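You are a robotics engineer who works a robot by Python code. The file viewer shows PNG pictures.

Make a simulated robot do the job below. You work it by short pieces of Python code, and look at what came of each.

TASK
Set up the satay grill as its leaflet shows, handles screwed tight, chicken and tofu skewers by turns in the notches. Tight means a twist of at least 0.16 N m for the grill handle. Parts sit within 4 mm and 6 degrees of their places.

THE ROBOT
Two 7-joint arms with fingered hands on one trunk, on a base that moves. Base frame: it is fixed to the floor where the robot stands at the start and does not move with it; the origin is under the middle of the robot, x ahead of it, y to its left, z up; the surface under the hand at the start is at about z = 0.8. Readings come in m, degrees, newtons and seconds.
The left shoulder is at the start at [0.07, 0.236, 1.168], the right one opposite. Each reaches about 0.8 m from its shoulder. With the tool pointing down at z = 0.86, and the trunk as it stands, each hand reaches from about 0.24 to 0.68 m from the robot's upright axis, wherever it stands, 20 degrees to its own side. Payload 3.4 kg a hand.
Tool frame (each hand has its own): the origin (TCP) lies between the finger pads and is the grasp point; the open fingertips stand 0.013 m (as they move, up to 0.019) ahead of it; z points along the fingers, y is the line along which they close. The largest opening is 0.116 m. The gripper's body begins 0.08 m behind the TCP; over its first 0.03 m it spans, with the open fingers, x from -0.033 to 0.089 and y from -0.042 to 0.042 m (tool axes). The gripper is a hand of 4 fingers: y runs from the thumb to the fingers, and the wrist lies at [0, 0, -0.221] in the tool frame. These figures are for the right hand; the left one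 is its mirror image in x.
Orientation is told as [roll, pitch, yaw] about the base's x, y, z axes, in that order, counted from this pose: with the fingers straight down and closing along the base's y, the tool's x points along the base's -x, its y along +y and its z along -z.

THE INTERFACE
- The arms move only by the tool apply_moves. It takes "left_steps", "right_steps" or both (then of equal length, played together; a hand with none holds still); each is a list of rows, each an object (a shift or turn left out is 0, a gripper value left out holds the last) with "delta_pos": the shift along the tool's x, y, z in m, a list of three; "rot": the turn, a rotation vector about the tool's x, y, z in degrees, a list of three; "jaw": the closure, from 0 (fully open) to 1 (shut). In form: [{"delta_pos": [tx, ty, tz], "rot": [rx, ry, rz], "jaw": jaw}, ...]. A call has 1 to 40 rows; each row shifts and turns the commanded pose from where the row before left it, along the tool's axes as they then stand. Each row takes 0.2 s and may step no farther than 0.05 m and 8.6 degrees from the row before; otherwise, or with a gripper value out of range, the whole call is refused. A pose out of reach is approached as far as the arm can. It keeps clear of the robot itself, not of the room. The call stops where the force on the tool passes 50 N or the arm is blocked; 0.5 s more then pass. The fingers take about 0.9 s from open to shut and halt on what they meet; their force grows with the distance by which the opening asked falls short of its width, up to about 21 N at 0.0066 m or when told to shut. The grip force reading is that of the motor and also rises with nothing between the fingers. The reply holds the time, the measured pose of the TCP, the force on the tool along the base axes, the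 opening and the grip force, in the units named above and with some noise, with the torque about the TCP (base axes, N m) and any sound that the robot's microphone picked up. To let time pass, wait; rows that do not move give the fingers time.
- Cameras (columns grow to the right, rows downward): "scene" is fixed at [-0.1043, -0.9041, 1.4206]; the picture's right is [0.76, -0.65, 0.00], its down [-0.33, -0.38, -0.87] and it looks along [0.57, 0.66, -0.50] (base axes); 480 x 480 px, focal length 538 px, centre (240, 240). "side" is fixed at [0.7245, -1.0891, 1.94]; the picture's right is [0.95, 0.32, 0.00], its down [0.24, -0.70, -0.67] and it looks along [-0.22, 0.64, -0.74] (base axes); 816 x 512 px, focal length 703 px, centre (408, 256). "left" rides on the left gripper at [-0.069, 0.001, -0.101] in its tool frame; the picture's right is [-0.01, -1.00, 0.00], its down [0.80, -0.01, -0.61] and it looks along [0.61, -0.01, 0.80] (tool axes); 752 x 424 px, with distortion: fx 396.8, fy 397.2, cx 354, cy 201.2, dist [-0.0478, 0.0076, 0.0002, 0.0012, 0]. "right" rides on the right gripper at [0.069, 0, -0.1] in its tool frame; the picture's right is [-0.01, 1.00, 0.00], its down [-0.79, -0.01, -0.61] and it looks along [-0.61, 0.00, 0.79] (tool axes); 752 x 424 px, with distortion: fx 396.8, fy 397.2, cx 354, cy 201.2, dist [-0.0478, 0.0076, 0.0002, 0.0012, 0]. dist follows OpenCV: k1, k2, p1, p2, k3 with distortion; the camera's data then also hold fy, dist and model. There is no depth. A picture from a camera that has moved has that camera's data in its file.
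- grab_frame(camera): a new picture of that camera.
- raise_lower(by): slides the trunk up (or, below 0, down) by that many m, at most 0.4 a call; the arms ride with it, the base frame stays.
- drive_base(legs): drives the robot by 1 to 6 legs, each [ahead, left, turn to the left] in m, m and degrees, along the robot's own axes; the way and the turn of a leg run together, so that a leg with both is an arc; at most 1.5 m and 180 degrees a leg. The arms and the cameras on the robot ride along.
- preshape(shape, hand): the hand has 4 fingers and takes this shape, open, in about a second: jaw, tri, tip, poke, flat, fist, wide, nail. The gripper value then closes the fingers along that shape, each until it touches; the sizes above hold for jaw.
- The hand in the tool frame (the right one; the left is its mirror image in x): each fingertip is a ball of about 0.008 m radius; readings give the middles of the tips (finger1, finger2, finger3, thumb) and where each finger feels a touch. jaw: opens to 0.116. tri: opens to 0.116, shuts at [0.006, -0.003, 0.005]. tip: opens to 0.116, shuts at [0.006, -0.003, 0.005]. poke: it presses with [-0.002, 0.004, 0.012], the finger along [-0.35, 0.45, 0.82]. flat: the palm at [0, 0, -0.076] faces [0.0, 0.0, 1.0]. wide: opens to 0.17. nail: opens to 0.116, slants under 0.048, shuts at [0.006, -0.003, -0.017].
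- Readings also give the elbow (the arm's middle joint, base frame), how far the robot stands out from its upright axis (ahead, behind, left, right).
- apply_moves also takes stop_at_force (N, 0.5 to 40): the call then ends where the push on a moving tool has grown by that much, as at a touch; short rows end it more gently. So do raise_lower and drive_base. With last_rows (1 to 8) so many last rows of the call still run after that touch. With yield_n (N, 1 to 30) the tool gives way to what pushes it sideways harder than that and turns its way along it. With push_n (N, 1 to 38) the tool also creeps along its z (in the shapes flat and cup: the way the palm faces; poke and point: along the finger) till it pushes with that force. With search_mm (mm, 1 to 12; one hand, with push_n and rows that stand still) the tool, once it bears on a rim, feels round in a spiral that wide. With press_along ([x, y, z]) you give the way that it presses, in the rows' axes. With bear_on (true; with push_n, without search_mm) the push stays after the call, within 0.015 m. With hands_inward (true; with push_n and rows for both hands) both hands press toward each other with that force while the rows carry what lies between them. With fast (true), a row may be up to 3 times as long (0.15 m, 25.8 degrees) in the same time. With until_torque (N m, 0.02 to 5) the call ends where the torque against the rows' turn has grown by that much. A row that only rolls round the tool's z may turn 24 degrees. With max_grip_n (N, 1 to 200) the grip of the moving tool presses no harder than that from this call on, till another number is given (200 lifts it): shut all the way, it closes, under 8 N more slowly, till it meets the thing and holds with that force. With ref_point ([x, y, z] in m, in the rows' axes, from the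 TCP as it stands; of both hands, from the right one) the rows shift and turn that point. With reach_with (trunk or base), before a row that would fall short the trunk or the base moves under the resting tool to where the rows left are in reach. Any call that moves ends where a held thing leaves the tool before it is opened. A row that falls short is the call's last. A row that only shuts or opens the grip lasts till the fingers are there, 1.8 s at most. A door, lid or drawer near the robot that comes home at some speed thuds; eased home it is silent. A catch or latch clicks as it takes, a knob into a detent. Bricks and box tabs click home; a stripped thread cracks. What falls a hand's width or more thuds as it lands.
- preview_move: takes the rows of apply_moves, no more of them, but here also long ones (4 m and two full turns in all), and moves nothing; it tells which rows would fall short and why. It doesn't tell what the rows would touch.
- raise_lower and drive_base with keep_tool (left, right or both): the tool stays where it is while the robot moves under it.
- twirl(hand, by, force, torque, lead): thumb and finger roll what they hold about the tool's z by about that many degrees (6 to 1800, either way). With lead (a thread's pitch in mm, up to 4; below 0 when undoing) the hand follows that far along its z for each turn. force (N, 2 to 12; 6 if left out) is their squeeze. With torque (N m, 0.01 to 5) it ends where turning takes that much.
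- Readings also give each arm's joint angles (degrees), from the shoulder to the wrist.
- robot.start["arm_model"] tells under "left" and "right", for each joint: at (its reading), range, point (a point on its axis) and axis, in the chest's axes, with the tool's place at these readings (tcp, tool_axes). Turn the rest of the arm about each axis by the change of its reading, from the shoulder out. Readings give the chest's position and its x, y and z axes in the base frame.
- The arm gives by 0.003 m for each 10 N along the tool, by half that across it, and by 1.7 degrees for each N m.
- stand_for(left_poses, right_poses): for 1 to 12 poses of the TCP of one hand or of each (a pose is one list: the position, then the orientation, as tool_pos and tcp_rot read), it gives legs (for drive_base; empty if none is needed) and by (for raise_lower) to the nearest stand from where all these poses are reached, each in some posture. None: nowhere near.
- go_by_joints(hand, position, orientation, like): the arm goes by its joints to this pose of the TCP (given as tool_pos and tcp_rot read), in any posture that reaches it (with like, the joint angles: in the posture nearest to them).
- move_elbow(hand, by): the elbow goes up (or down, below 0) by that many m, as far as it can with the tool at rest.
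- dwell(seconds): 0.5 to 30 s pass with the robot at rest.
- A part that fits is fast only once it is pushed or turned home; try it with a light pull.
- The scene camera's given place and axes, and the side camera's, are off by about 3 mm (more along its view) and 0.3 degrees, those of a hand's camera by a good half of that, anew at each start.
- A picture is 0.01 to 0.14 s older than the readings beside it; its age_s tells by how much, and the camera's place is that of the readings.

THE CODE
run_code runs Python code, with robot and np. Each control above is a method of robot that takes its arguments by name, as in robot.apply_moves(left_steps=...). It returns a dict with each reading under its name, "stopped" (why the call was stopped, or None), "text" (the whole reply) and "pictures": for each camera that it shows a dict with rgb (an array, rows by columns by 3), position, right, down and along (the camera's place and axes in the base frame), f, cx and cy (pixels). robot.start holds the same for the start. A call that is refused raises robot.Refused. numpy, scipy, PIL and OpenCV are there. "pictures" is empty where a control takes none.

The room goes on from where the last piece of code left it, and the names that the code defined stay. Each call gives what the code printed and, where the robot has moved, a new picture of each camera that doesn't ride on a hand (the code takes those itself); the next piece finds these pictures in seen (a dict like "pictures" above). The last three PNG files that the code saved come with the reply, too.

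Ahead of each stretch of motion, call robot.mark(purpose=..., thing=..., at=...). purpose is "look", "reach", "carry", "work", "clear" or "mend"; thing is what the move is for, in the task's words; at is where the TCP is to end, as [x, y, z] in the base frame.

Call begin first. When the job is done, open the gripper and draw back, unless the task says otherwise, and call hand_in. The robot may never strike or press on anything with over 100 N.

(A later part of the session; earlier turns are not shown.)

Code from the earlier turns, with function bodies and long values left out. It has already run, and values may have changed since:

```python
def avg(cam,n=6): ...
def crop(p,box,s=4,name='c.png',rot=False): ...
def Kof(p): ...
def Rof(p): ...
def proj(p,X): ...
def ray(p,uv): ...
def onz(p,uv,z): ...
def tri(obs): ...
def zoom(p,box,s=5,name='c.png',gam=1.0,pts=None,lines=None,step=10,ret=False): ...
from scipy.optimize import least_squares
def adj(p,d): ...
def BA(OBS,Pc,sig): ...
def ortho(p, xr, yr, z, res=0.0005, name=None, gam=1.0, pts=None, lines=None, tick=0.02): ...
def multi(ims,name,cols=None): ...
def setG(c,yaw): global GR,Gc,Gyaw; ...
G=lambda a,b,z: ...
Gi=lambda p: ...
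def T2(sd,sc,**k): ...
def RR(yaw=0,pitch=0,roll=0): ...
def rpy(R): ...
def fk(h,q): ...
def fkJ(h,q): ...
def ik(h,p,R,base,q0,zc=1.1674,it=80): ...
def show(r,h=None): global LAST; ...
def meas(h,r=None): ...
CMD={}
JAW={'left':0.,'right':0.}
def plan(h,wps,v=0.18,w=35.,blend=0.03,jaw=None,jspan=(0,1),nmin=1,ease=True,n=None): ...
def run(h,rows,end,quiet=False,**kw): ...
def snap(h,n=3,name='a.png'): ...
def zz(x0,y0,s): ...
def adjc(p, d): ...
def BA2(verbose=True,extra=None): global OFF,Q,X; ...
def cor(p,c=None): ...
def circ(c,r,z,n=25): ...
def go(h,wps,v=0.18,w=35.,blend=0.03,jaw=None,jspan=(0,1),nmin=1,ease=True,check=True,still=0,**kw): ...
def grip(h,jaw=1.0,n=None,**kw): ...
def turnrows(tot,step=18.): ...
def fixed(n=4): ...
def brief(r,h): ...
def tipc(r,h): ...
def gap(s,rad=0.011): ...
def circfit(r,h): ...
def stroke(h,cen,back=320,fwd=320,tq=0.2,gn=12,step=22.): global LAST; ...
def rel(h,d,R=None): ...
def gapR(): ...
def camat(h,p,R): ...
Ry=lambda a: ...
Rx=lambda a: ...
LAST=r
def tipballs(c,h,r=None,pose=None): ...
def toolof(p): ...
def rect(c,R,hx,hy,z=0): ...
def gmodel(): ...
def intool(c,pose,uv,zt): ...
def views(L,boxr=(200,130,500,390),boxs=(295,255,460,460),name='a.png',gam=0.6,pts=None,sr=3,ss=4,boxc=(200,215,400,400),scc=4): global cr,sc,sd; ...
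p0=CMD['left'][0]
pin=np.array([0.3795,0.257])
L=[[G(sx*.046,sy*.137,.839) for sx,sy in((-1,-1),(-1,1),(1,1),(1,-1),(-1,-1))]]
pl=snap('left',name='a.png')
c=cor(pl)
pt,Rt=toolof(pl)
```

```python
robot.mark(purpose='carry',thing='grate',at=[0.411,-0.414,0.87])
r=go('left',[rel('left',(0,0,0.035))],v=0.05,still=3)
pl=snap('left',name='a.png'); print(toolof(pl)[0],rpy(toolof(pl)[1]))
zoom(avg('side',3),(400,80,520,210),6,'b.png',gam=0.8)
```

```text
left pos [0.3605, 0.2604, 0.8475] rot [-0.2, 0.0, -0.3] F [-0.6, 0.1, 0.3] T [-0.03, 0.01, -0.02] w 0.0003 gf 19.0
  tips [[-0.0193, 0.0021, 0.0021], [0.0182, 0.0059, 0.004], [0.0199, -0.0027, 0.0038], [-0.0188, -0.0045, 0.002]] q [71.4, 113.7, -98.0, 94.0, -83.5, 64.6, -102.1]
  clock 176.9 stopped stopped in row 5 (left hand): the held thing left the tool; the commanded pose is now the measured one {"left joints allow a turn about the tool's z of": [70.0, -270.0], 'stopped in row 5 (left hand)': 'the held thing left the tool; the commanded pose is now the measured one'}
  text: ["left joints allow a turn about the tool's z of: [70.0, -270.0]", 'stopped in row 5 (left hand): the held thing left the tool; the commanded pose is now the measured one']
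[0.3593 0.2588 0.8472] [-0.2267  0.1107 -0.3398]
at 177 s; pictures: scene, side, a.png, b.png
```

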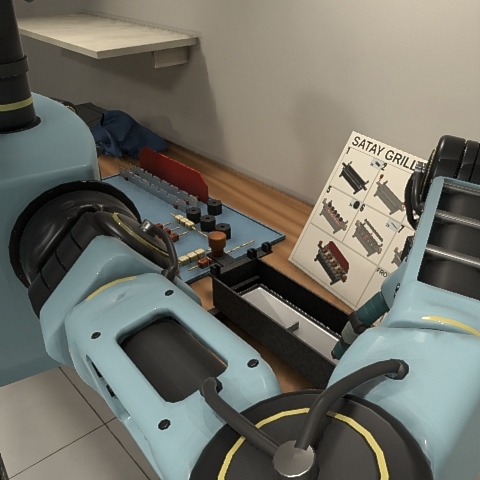

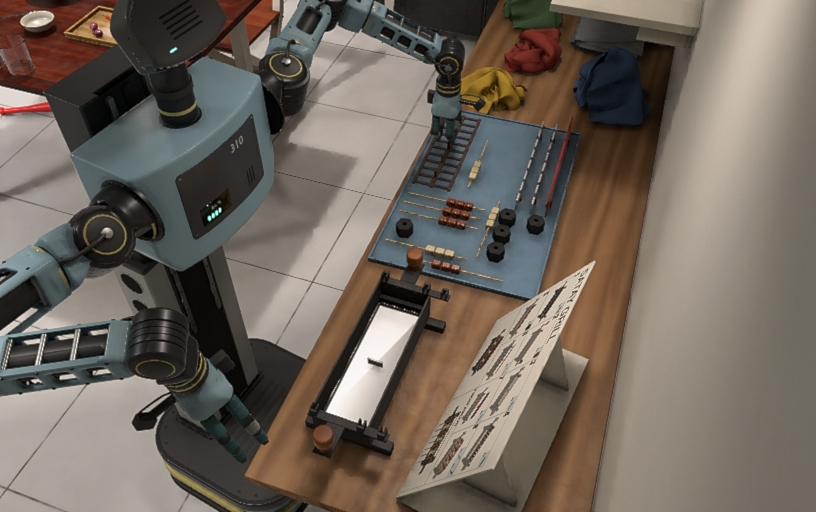

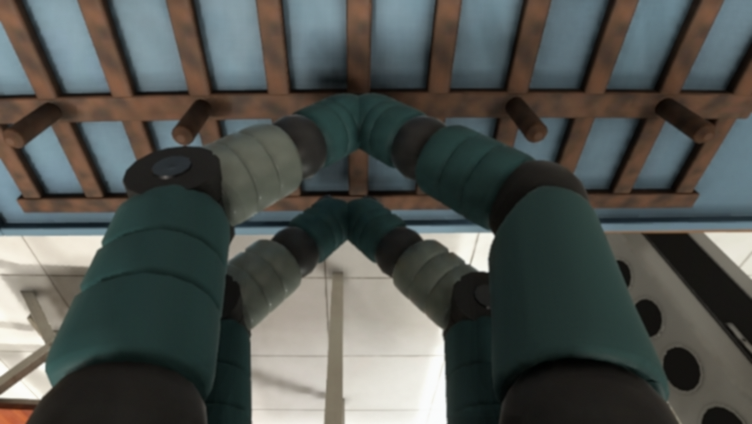

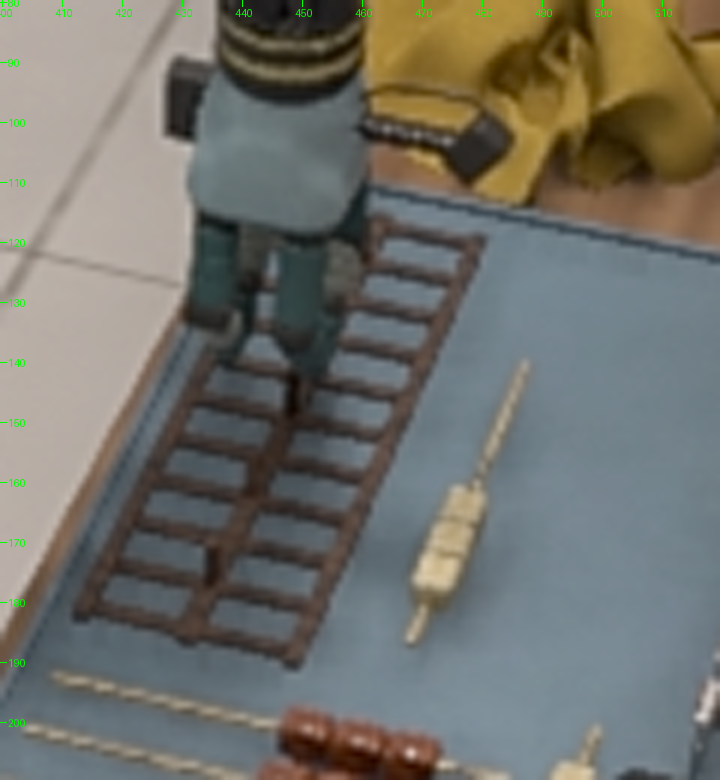

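```python
c=cor(pl)
zoom(c,(0,70,376,230),4,'a.png',gam=0.7,step=20); zoom(c,(376,70,752,230),4,'b.png',gam=0.7,step=20)
print(onz(c,[(15,139),(184,135),(536,133),(702,132)],0.837))
print(onz(c,[(90,106.5),(260,105),(450,104.5),(620,104)],0.817))
ortho(c,(0.31,0.43),(0.09,0.42),0.817,0.00025,'c.png',gam=0.7,tick=0.01)
```

```text
[[0.3691 0.3683 0.837 ]
 [0.37   0.3123 0.837 ]
 [0.3708 0.202  0.837 ]
 [0.3719 0.1477 0.837 ]]
[[0.3711 0.3531 0.817 ]
 [0.3711 0.2919 0.817 ]
 [0.3714 0.2252 0.817 ]
 [0.3723 0.1642 0.817 ]]
at 177 s; pictures: a.png, b.png, c.png
```

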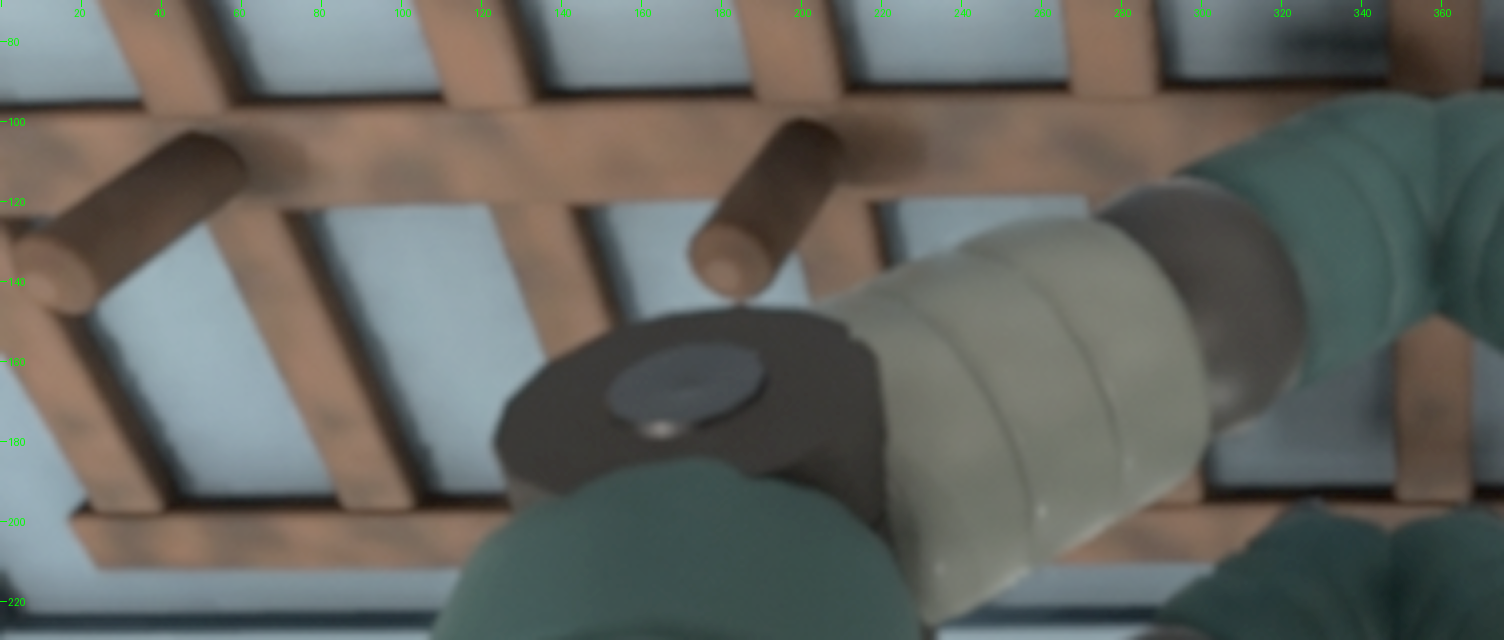

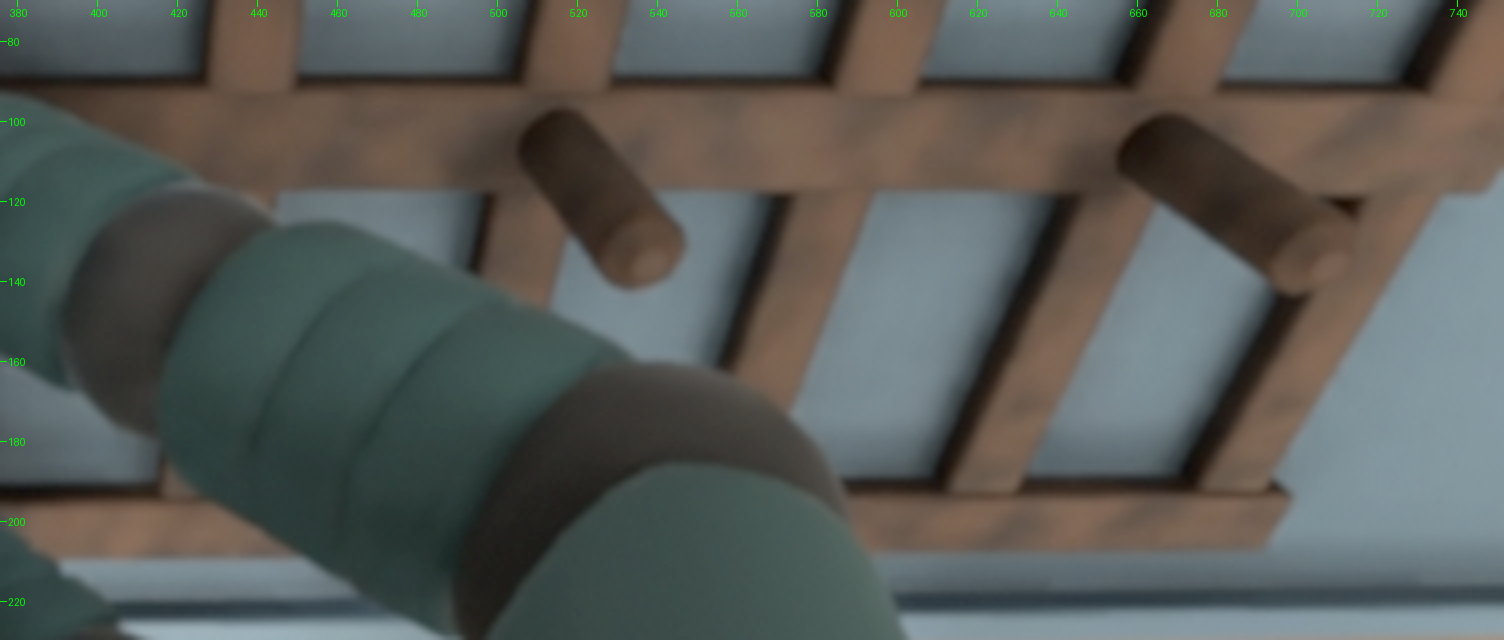

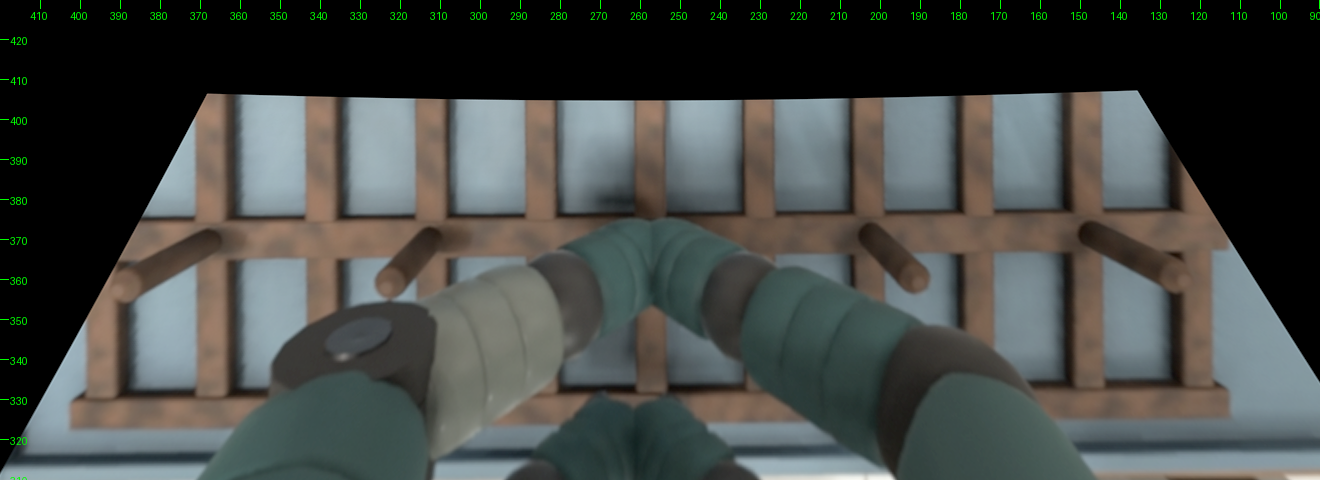

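```python
robot.mark(purpose='mend',thing='grate',at=[0.371,0.230,0.8325])
CMD['left']=toolof(pl); JAW['left']=1.0
r=go('left',[((0.362,0.255,0.864),RR(15)),((0.371,0.230,0.864),RR(82)),((0.371,0.230,0.852),RR(90.6))],v=0.06,w=42,blend=0.006,jaw=0.82,jspan=(0,0.4),still=2)
pl=snap('left',name=None); c=cor(pl); pt,Rt=toolof(pl); print(pt,rpy(Rt))
gc=np.array([0.3706,0.2575]); ga=np.array([-np.sin(np.radians(.6)),np.cos(np.radians(.6))])
L=[circ(gc+ga*0.055*k,0.00315,z) for k in(-2,-1,0) for z in(0.817,0.836)]
zoom(c,(230,0,480,330),4,'b.png',gam=0.7,lines=tipballs(c,'left',pose=(pt,Rt))+L,step=20)
```

```text
left pos [0.3723, 0.2294, 0.8524] rot [0.2, -0.1, 90.6] F [0.4, 0.2, -0.8] T [0.0, -0.03, 0.01] w 0.02 gf 0.1
  tips [[-0.0191, 0.0192, 0.0047], [0.0189, 0.0182, 0.0044], [0.0196, -0.0183, 0.0046], [-0.0194, -0.0195, 0.0051]] q [69.5, 112.9, -95.5, 99.4, -85.8, 64.7, -4.3]
  clock 180.1 stopped None {'left_mean force': [-0.01, 0.13, 0.01], 'right_mean force': [0.25, 0.17, 0.19], "left joints allow a turn about the tool's z of": [160.0, -170.0]}
  err mm [ 1.3 -0.6  0.4] deg [0.0979 0.201  0.0002]
[0.3728 0.2285 0.8517] [ 0.1356 -0.039  90.4545]
at 180 s; pictures: scene, side, b.png
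```

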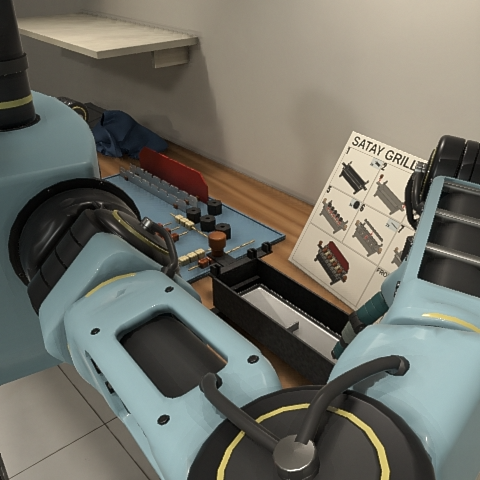

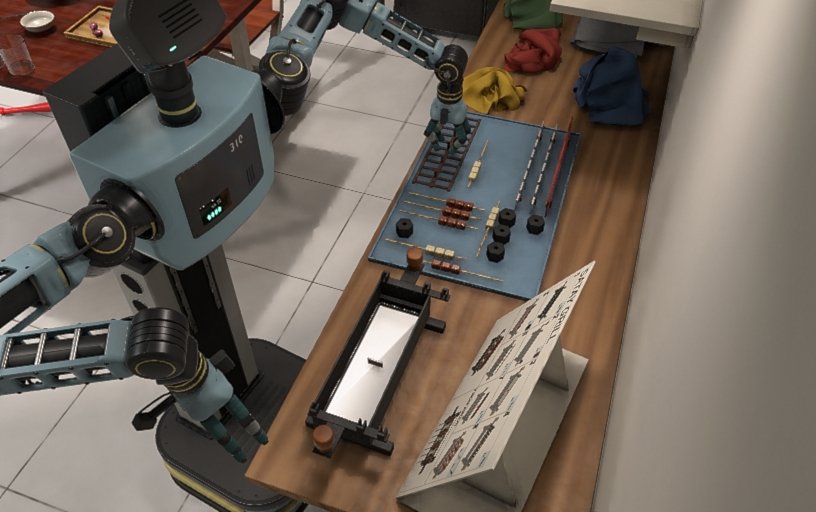

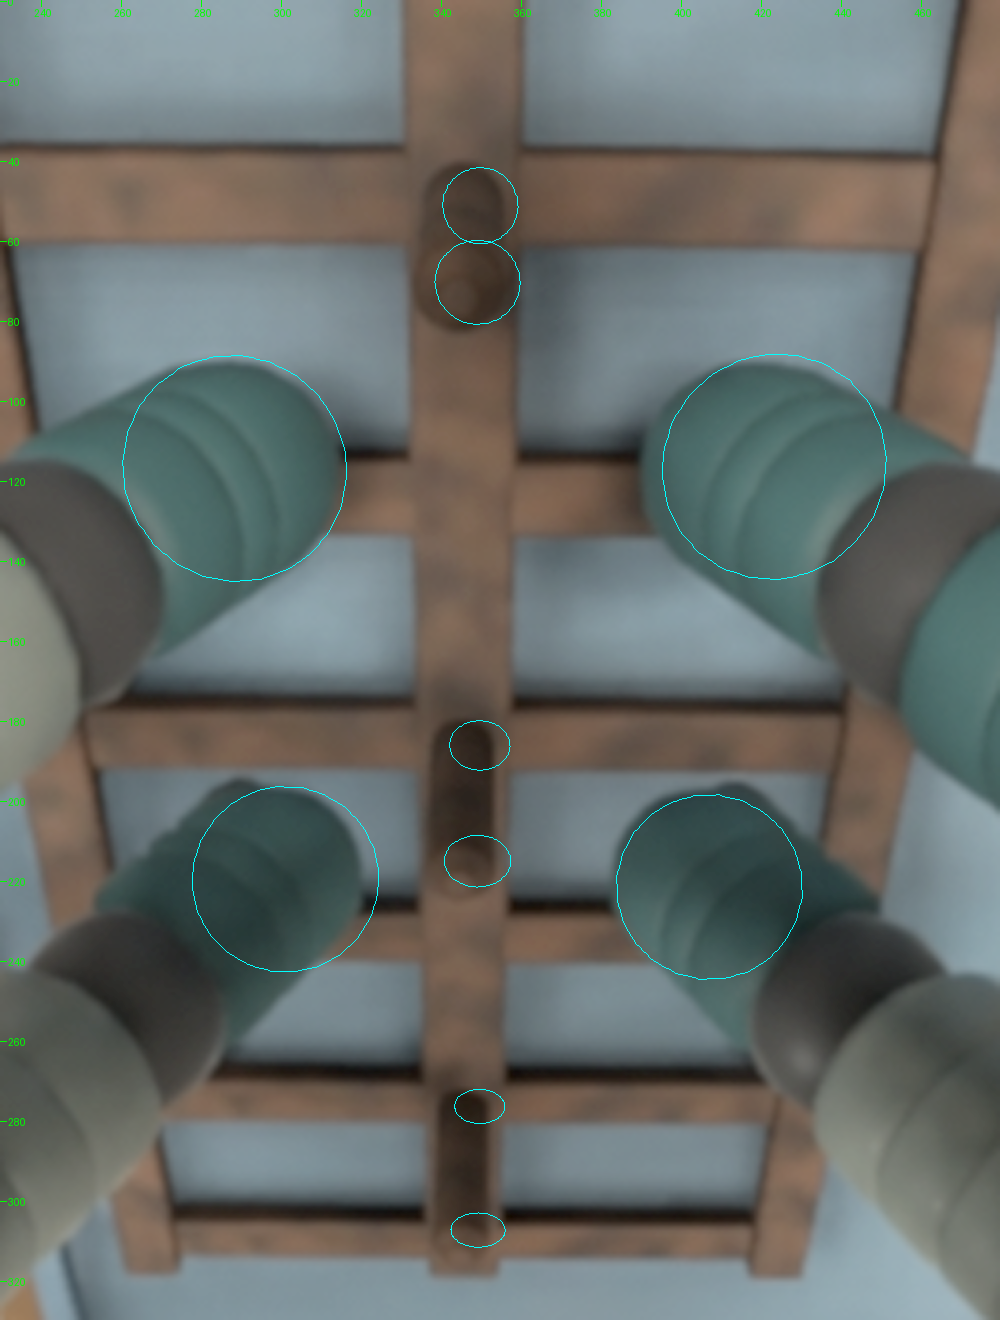

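```python
OFF['left'][0]=0.00015
r=go('left',[rel('left',(-0.0026,0.0013,-0.020))],v=0.05,still=1)
r=run('left',[{'jaw':1.0},{'jaw':1.0},{'jaw':1.0}],CMD['left'],max_grip_n=21)
pl=snap('left',name='a.png'); pg=pl; print(toolof(pl)[0],rpy(toolof(pl)[1]))
```

```text
left pos [0.3688, 0.2318, 0.8324] rot [0.3, -0.1, 90.6] F [0.0, 0.4, -0.3] T [0.03, 0.0, 0.03] w 0.02 gf 0.1
  tips [[-0.0191, 0.0192, 0.0047], [0.0189, 0.0182, 0.0044], [0.0196, -0.0183, 0.0046], [-0.0194, -0.0195, 0.0051]] q [68.4, 111.5, -98.3, 97.9, -85.6, 60.9, -4.7]
  clock 181.6 stopped None {"left joints allow a turn about the tool's z of": [160.0, -170.0]}
  err mm [0.4 0.5 0.4] deg [0.0969 0.301  0.0003]
left pos [0.3691, 0.2315, 0.8311] rot [0.3, -0.1, 90.6] F [0.3, -0.7, -0.4] T [0.0, 0.04, 0.0] w 0.0001 gf 14.4
  tips [[-0.0191, 0.0053, 0.0023], [0.0186, 0.0036, 0.0036], [0.0185, -0.0045, 0.0036], [-0.0187, -0.0028, 0.0033]] q [68.3, 111.4, -98.3, 97.9, -85.6, 60.8, -4.6]
  clock 183.4 stopped None {'left_mean force': [0.34, -0.49, -0.09], 'right_mean force': [0.07, 0.13, 0.03], "left joints allow a turn about the tool's z of": [160.0, -170.0]}
  err mm [ 0.7  0.2 -0.9] deg [0.0969 0.301  0.0003]
[0.3684 0.2291 0.8302] [ 0.2095  0.0567 90.4871]
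at 183 s; pictures: scene, side, a.png
```

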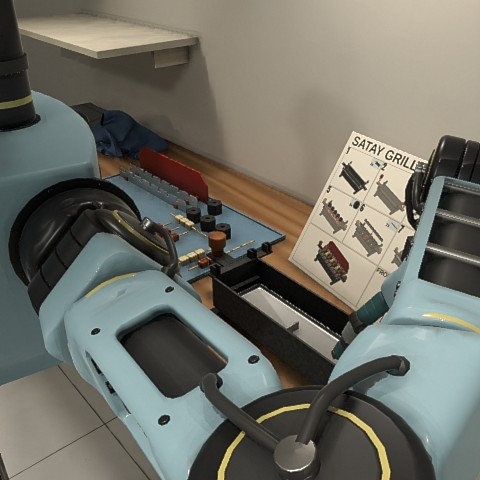

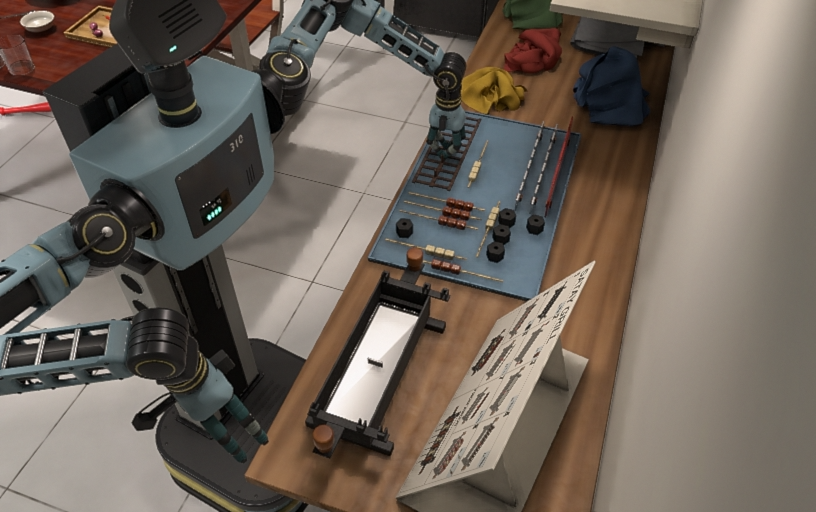

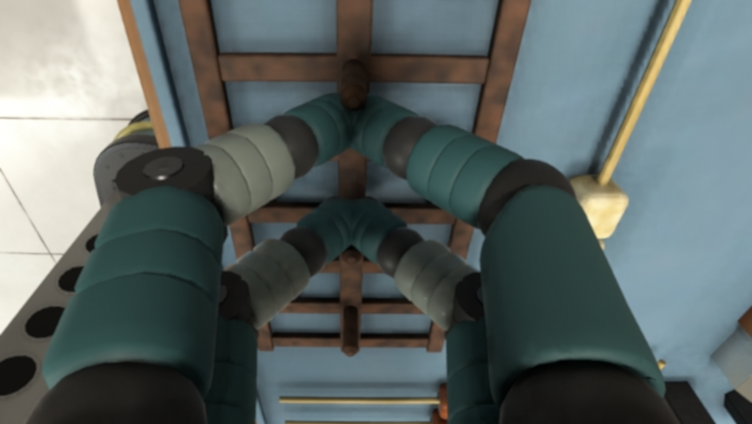

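```python
robot.mark(purpose='mend',thing='grate',at=[0.369,0.2765,0.832])
def coledges(p,u0,u1,v0,v1,ch=None):
    im=p['rgb'].astype(float); g=(im[v0:v1,u0:u1,2]-im[v0:v1,u0:u1,0]).mean(1); return g
r=grip('left',0.82)
r=go('left',[rel('left',(-0.0005,0.0470,0.001))],v=0.07,still=2)
pl=snap('left',n=5,name=None); c=cor(pl); pt,Rt=toolof(pl); print(pt,rpy(Rt))
gc=np.array([0.3690,0.2575])
L=[circ(gc+ga*0.055*k,0.00315,z) for k in(-2,-1,0,1) for z in(0.817,0.836)]
nom=dict(LAST); nom['left_fingertips']=[[-.019,.0187,.0047],[.019,.0187,.0047],[.019,-.0187,.0047],[-.019,-.0187,.0047]]
zoom(c,(260,0,450,400),4,'b.png',gam=0.7,lines=tipballs(c,'left',r=nom,pose=(pt,Rt))+L,step=10)
```

```text
left pos [0.3691, 0.2318, 0.8314] rot [0.2, -0.1, 90.6] F [0.9, -0.2, 0.0] T [0.0, -0.03, 0.01] w 0.0195 gf 0.0
  tips [[-0.0188, 0.0175, 0.0053], [0.0199, 0.0178, 0.0048], [0.0189, -0.0178, 0.0053], [-0.0173, -0.0189, 0.0054]] q [68.3, 111.4, -98.3, 97.9, -85.7, 60.9, -4.6]
  clock 184.4 stopped None {'left_mean force': [-0.14, -0.62, -0.56], 'right_mean force': [-0.26, -0.08, 0.16], "left joints allow a turn about the tool's z of": [160.0, -170.0]}
  err mm [ 0.7  0.5 -0.6] deg [0.0979 0.201  0.0002]
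left pos [0.3687, 0.2798, 0.8313] rot [0.3, 0.0, 90.6] F [-0.1, 0.3, -0.3] T [-0.02, 0.01, 0.01] w 0.02 gf 0.1
  tips [[-0.0188, 0.0175, 0.0053], [0.0187, 0.019, 0.0051], [0.0186, -0.0191, 0.0051], [-0.0173, -0.0189, 0.0054]] q [70.3, 109.4, -99.7, 86.8, -81.1, 62.4, -14.7]
  clock 186.1 stopped None {'left_mean force': [0.06, 0.25, -0.52], 'right_mean force': [-0.09, 0.27, 0.1], "left joints allow a turn about the tool's z of": [150.0, -180.0]}
  err mm [ 0.8  1.5 -1.7] deg [-0.0031  0.3     0.    ]
[0.3688 0.2776 0.8315] [ 0.1558 -0.0293 90.5089]
at 186 s; pictures: scene, side, b.png
```

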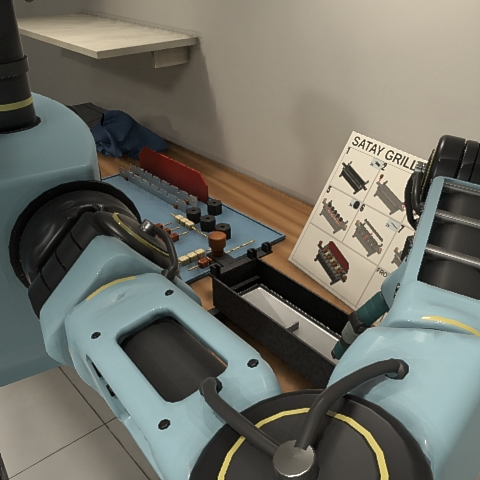

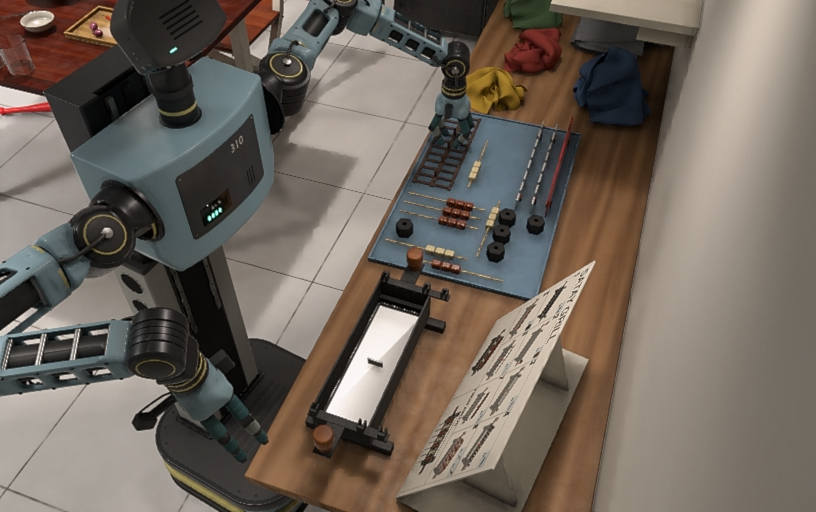

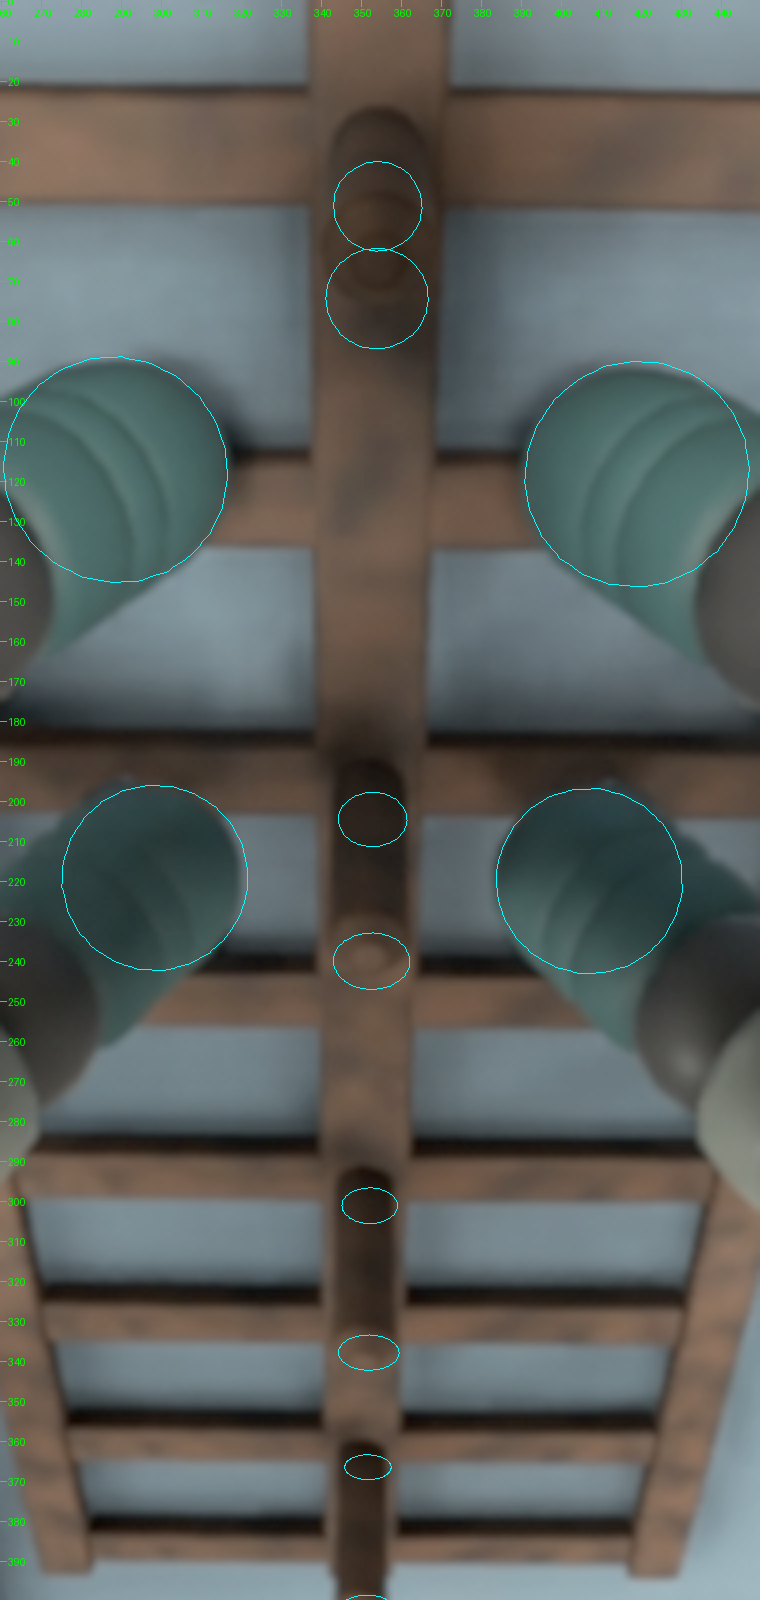

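```python
E=[(2,22.5,50.7),(1,115,136),(0,186.5,203),(-1,243.5,256),(-2,289,299.3),(-3,326,334.8),(-4,357.3,364.8),(-5,384,390)]
def fitbars(c,pose,E,u=332):
    def res(x):
        r=[]
        for k,a,b in E:
            q=intool(c,pose,[(u,a),(u,b)],x[1])[:,0]; r+=[q[0]-(x[0]-k*0.0275-x[2]/2),q[1]-(x[0]-k*0.0275+x[2]/2)]
        return np.array(r)*1000
    s=least_squares(res,[0.019,0.015,0.007]); return s.x,s.fun
x,f_=fitbars(c,(pt,Rt),E); print(x*1000,np.round(f_,2),pt[2]-x[1])
print(intool(c,(pt,Rt),[(353.7,61.5),(351.5,236.5),(351,334.5)],x[1]-0.020))
print(intool(c,(pt,Rt),[(354,36.5),(352,195)],x[1]))
```

```text
[16.2911 15.2148  7.2636] [-0.17  0.22 -0.09  0.05 -0.08  0.07  0.17 -0.09  0.16 -0.04 -0.15 -0.15 -0.09  0.02  0.26 -0.08] 0.8162486776525596
[[-0.0382  0.0002 -0.0048]
 [ 0.0183  0.0004 -0.0048]
 [ 0.0724  0.0003 -0.0048]]
[[-0.0388  0.0001  0.0152]
 [ 0.0163  0.0003  0.0152]]
at 186 s; pictures: none, as the robot has not moved
```

```python
r=go('left',[rel('left',(0,0.0024,-0.0008))],v=0.02,ease=False,still=2)
r=run('left',[{'jaw':1.0},{'jaw':1.0},{'jaw':1.0}],CMD['left'],max_grip_n=6)
pl=snap('left',n=5,name=None); c=cor(pl); pt,Rt=toolof(pl); print(pt,rpy(Rt))
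def baredges(p,u0,u1):
    im=p['rgb'].astype(float); g=(im[:,u0:u1,0]-im[:,u0:u1,2]).mean(1); return g
zoom(c,(260,0,450,400),4,'b.png',gam=0.7,step=10)
```

```text
left pos [0.3693, 0.2806, 0.8312] rot [0.3, -0.1, 90.6] F [0.2, -0.8, -0.2] T [-0.01, 0.04, -0.02] w 0.02 gf 0.0
  tips [[-0.0188, 0.0175, 0.0053], [0.0187, 0.019, 0.0051], [0.0186, -0.0191, 0.0051], [-0.0173, -0.0189, 0.0054]] q [70.3, 109.1, -99.7, 86.1, -80.9, 62.3, -15.2]
  clock 186.8 stopped None {'left_mean force': [0.14, -0.11, 0.18], 'right_mean force': [-0.91, -0.03, -0.44], "left joints allow a turn about the tool's z of": [150.0, -190.0]}
  err mm [ 1.4 -0.1 -1. ] deg [0.0969 0.301  0.0003]
left pos [0.3683, 0.282, 0.8308] rot [0.3, -0.1, 90.6] F [0.1, 0.6, -0.1] T [0.02, 0.0, -0.03] w 0.0 gf 5.8
  tips [[-0.0189, 0.0068, 0.004], [0.0192, 0.0077, 0.0058], [0.0189, -0.0096, 0.0047], [-0.0185, -0.0057, 0.004]] q [70.2, 109.1, -99.8, 86.1, -80.9, 62.3, -15.2]
  clock 188.3 stopped None {'left_mean force': [-0.26, 0.23, -0.01], 'left_touch': [None, [0.0213, 0.0036, 0.0056], [0.0212, -0.003, 0.0038], None], 'right_mean force': [-0.16, 0.08, 0.06], "left joints allow a turn about the tool's z of": [150.0, -190.0]}
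  err mm [ 0.4  1.3 -1.4] deg [0.0969 0.301  0.0003]
[0.3678 0.2806 0.8315] [ 0.181   0.0119 90.5186]
at 188 s; pictures: scene, side, b.png
```

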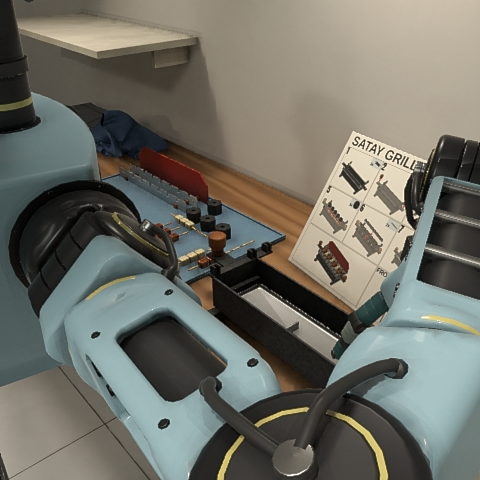

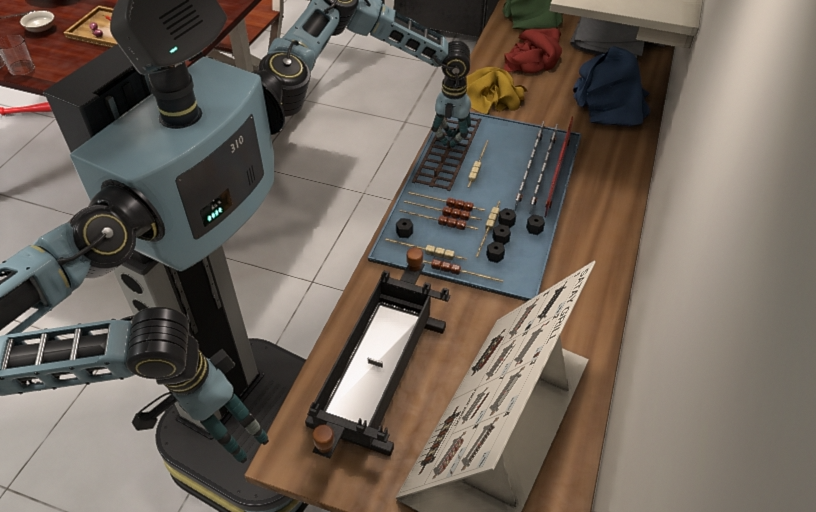

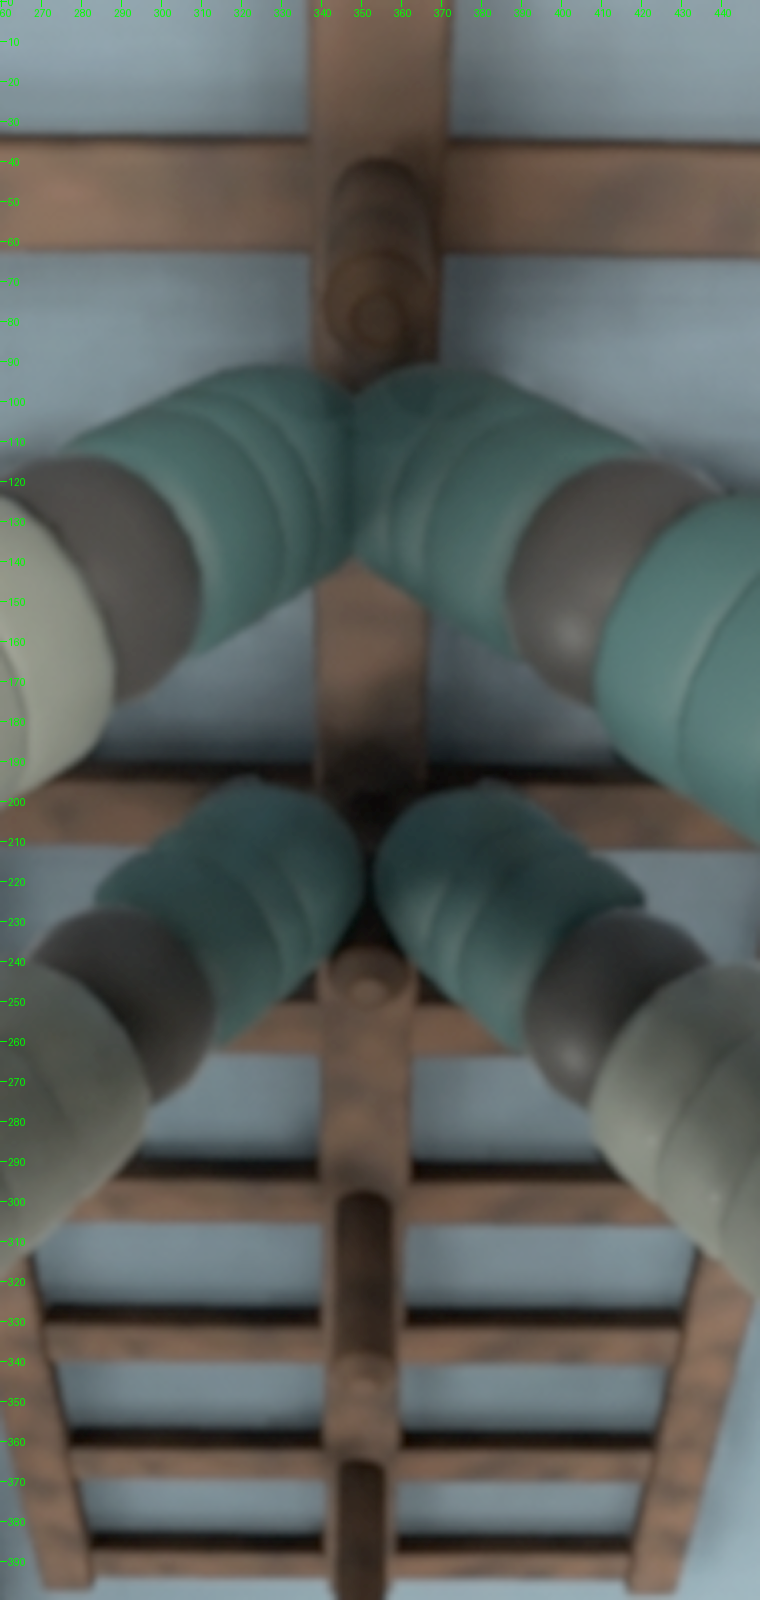

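```python
d=np.array([0,-0.0031,0]); Rc=CMD['left'][1]
r=run('left',[{'jaw':0.88},{'delta_pos':(Rc.T@d).tolist()},{'delta_pos':[0,0,0]},{'delta_pos':[0,0,0]},{'jaw':1.0},{'jaw':1.0},{'jaw':1.0}],(CMD['left'][0]+d,Rc),max_grip_n=8)
pl=snap('left',n=5,name=None); c=cor(pl); pt,Rt=toolof(pl); print(pt,rpy(Rt))
zoom(c,(260,0,450,400),4,'b.png',gam=0.7,step=10)
```

```text
left pos [0.3683, 0.2785, 0.8306] rot [0.3, -0.1, 90.6] F [-0.7, 0.1, -1.1] T [0.0, 0.01, -0.03] w 0.0027 gf 8.0
  tips [[-0.0188, 0.0057, 0.004], [0.0192, 0.0092, 0.0038], [0.0189, -0.0096, 0.0047], [-0.0196, -0.0057, 0.0033]] q [70.1, 109.3, -99.6, 86.9, -81.2, 62.2, -14.5]
  clock 191.1 stopped None {'left_mean force': [-0.47, 0.08, -0.01], 'left_touch': [None, [0.0195, 0.0031, 0.0042], [0.0192, -0.0041, 0.0043], None], 'right_mean force': [0.02, -0.18, -0.17], "left joints allow a turn about the tool's z of": [150.0, -180.0]}
  err mm [ 0.4  0.9 -1.6] deg [0.0969 0.301  0.0003]
[0.3687 0.2781 0.8295] [ 0.2153 -0.0246 90.4783]
at 191 s; pictures: scene, side, b.png
```

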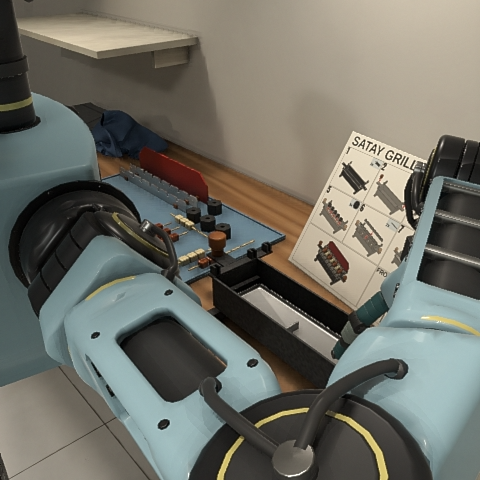

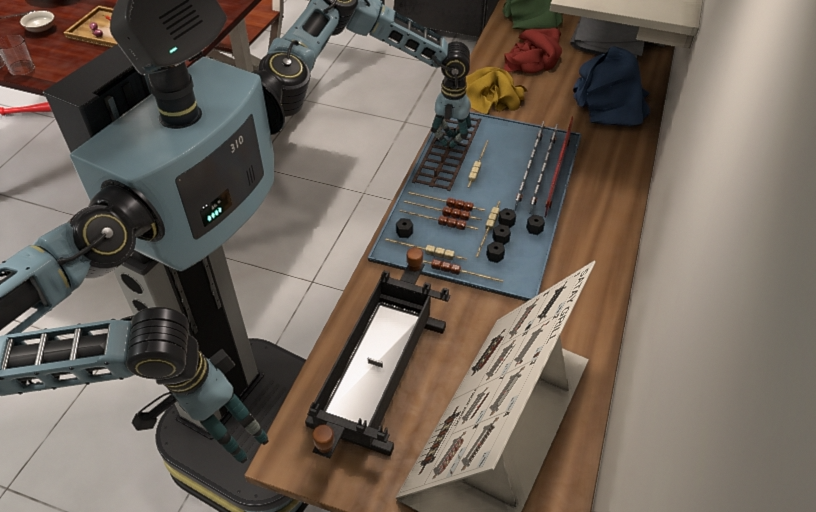

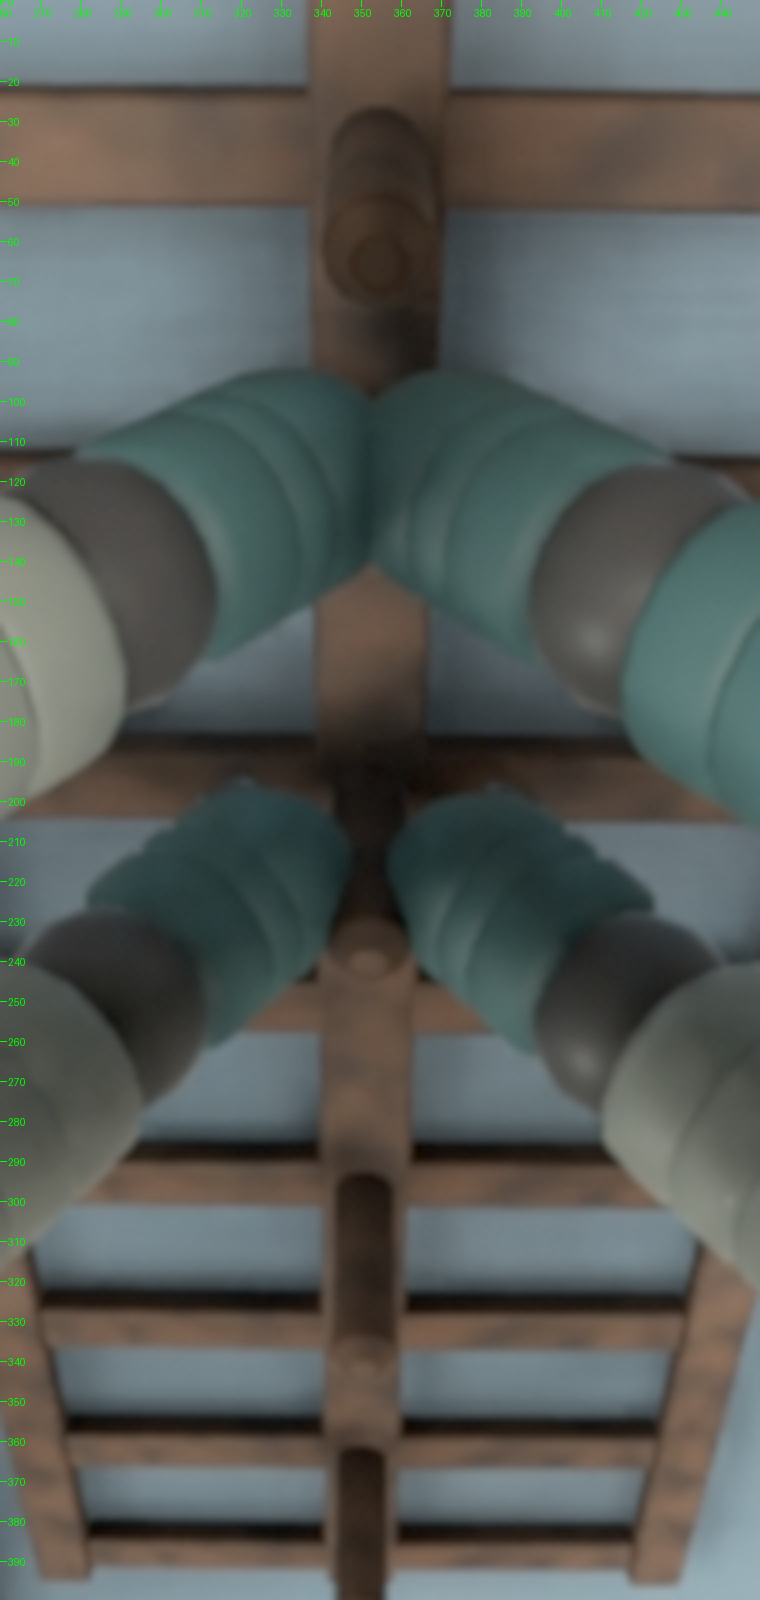

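```python
robot.mark(purpose='carry',thing='grate',at=[0.43,-0.395,0.865])
pg=pl
r=go('left',[rel('left',(0,0,0.012))],v=0.02,still=5,max_grip_n=11)
pl=snap('left',n=4,name=None); c=cor(pl); pt,Rt=toolof(pl); print(pt,rpy(Rt))
multi([zoom(pg,(260,0,450,424),3,gam=0.7,step=20,ret=True),zoom(c,(260,0,450,424),3,gam=0.7,step=20,ret=True)],'b.png')
```

```text
left pos [0.3677, 0.2776, 0.8438] rot [0.2, -0.1, 90.6] F [0.7, 0.3, -0.6] T [-0.01, 0.01, 0.01] w 0.0 gf 11.5
  tips [[-0.019, 0.0057, 0.0043], [0.0193, 0.0035, 0.0026], [0.0189, -0.005, 0.0022], [-0.0187, -0.0048, 0.0031]] q [70.0, 110.6, -97.6, 88.0, -81.5, 64.1, -14.3]
  clock 193.4 stopped None {'left_mean force': [-0.27, 0.1, 0.02], 'right_mean force': [-0.11, -0.02, 0.08], "left joints allow a turn about the tool's z of": [150.0, -180.0]}
  err mm [-0.2  0.  -0.4] deg [0.0979 0.201  0.0002]
[0.3686 0.2764 0.8427] [ 0.1262 -0.0638 90.5685]
at 193 s; pictures: scene, side, b.png
```

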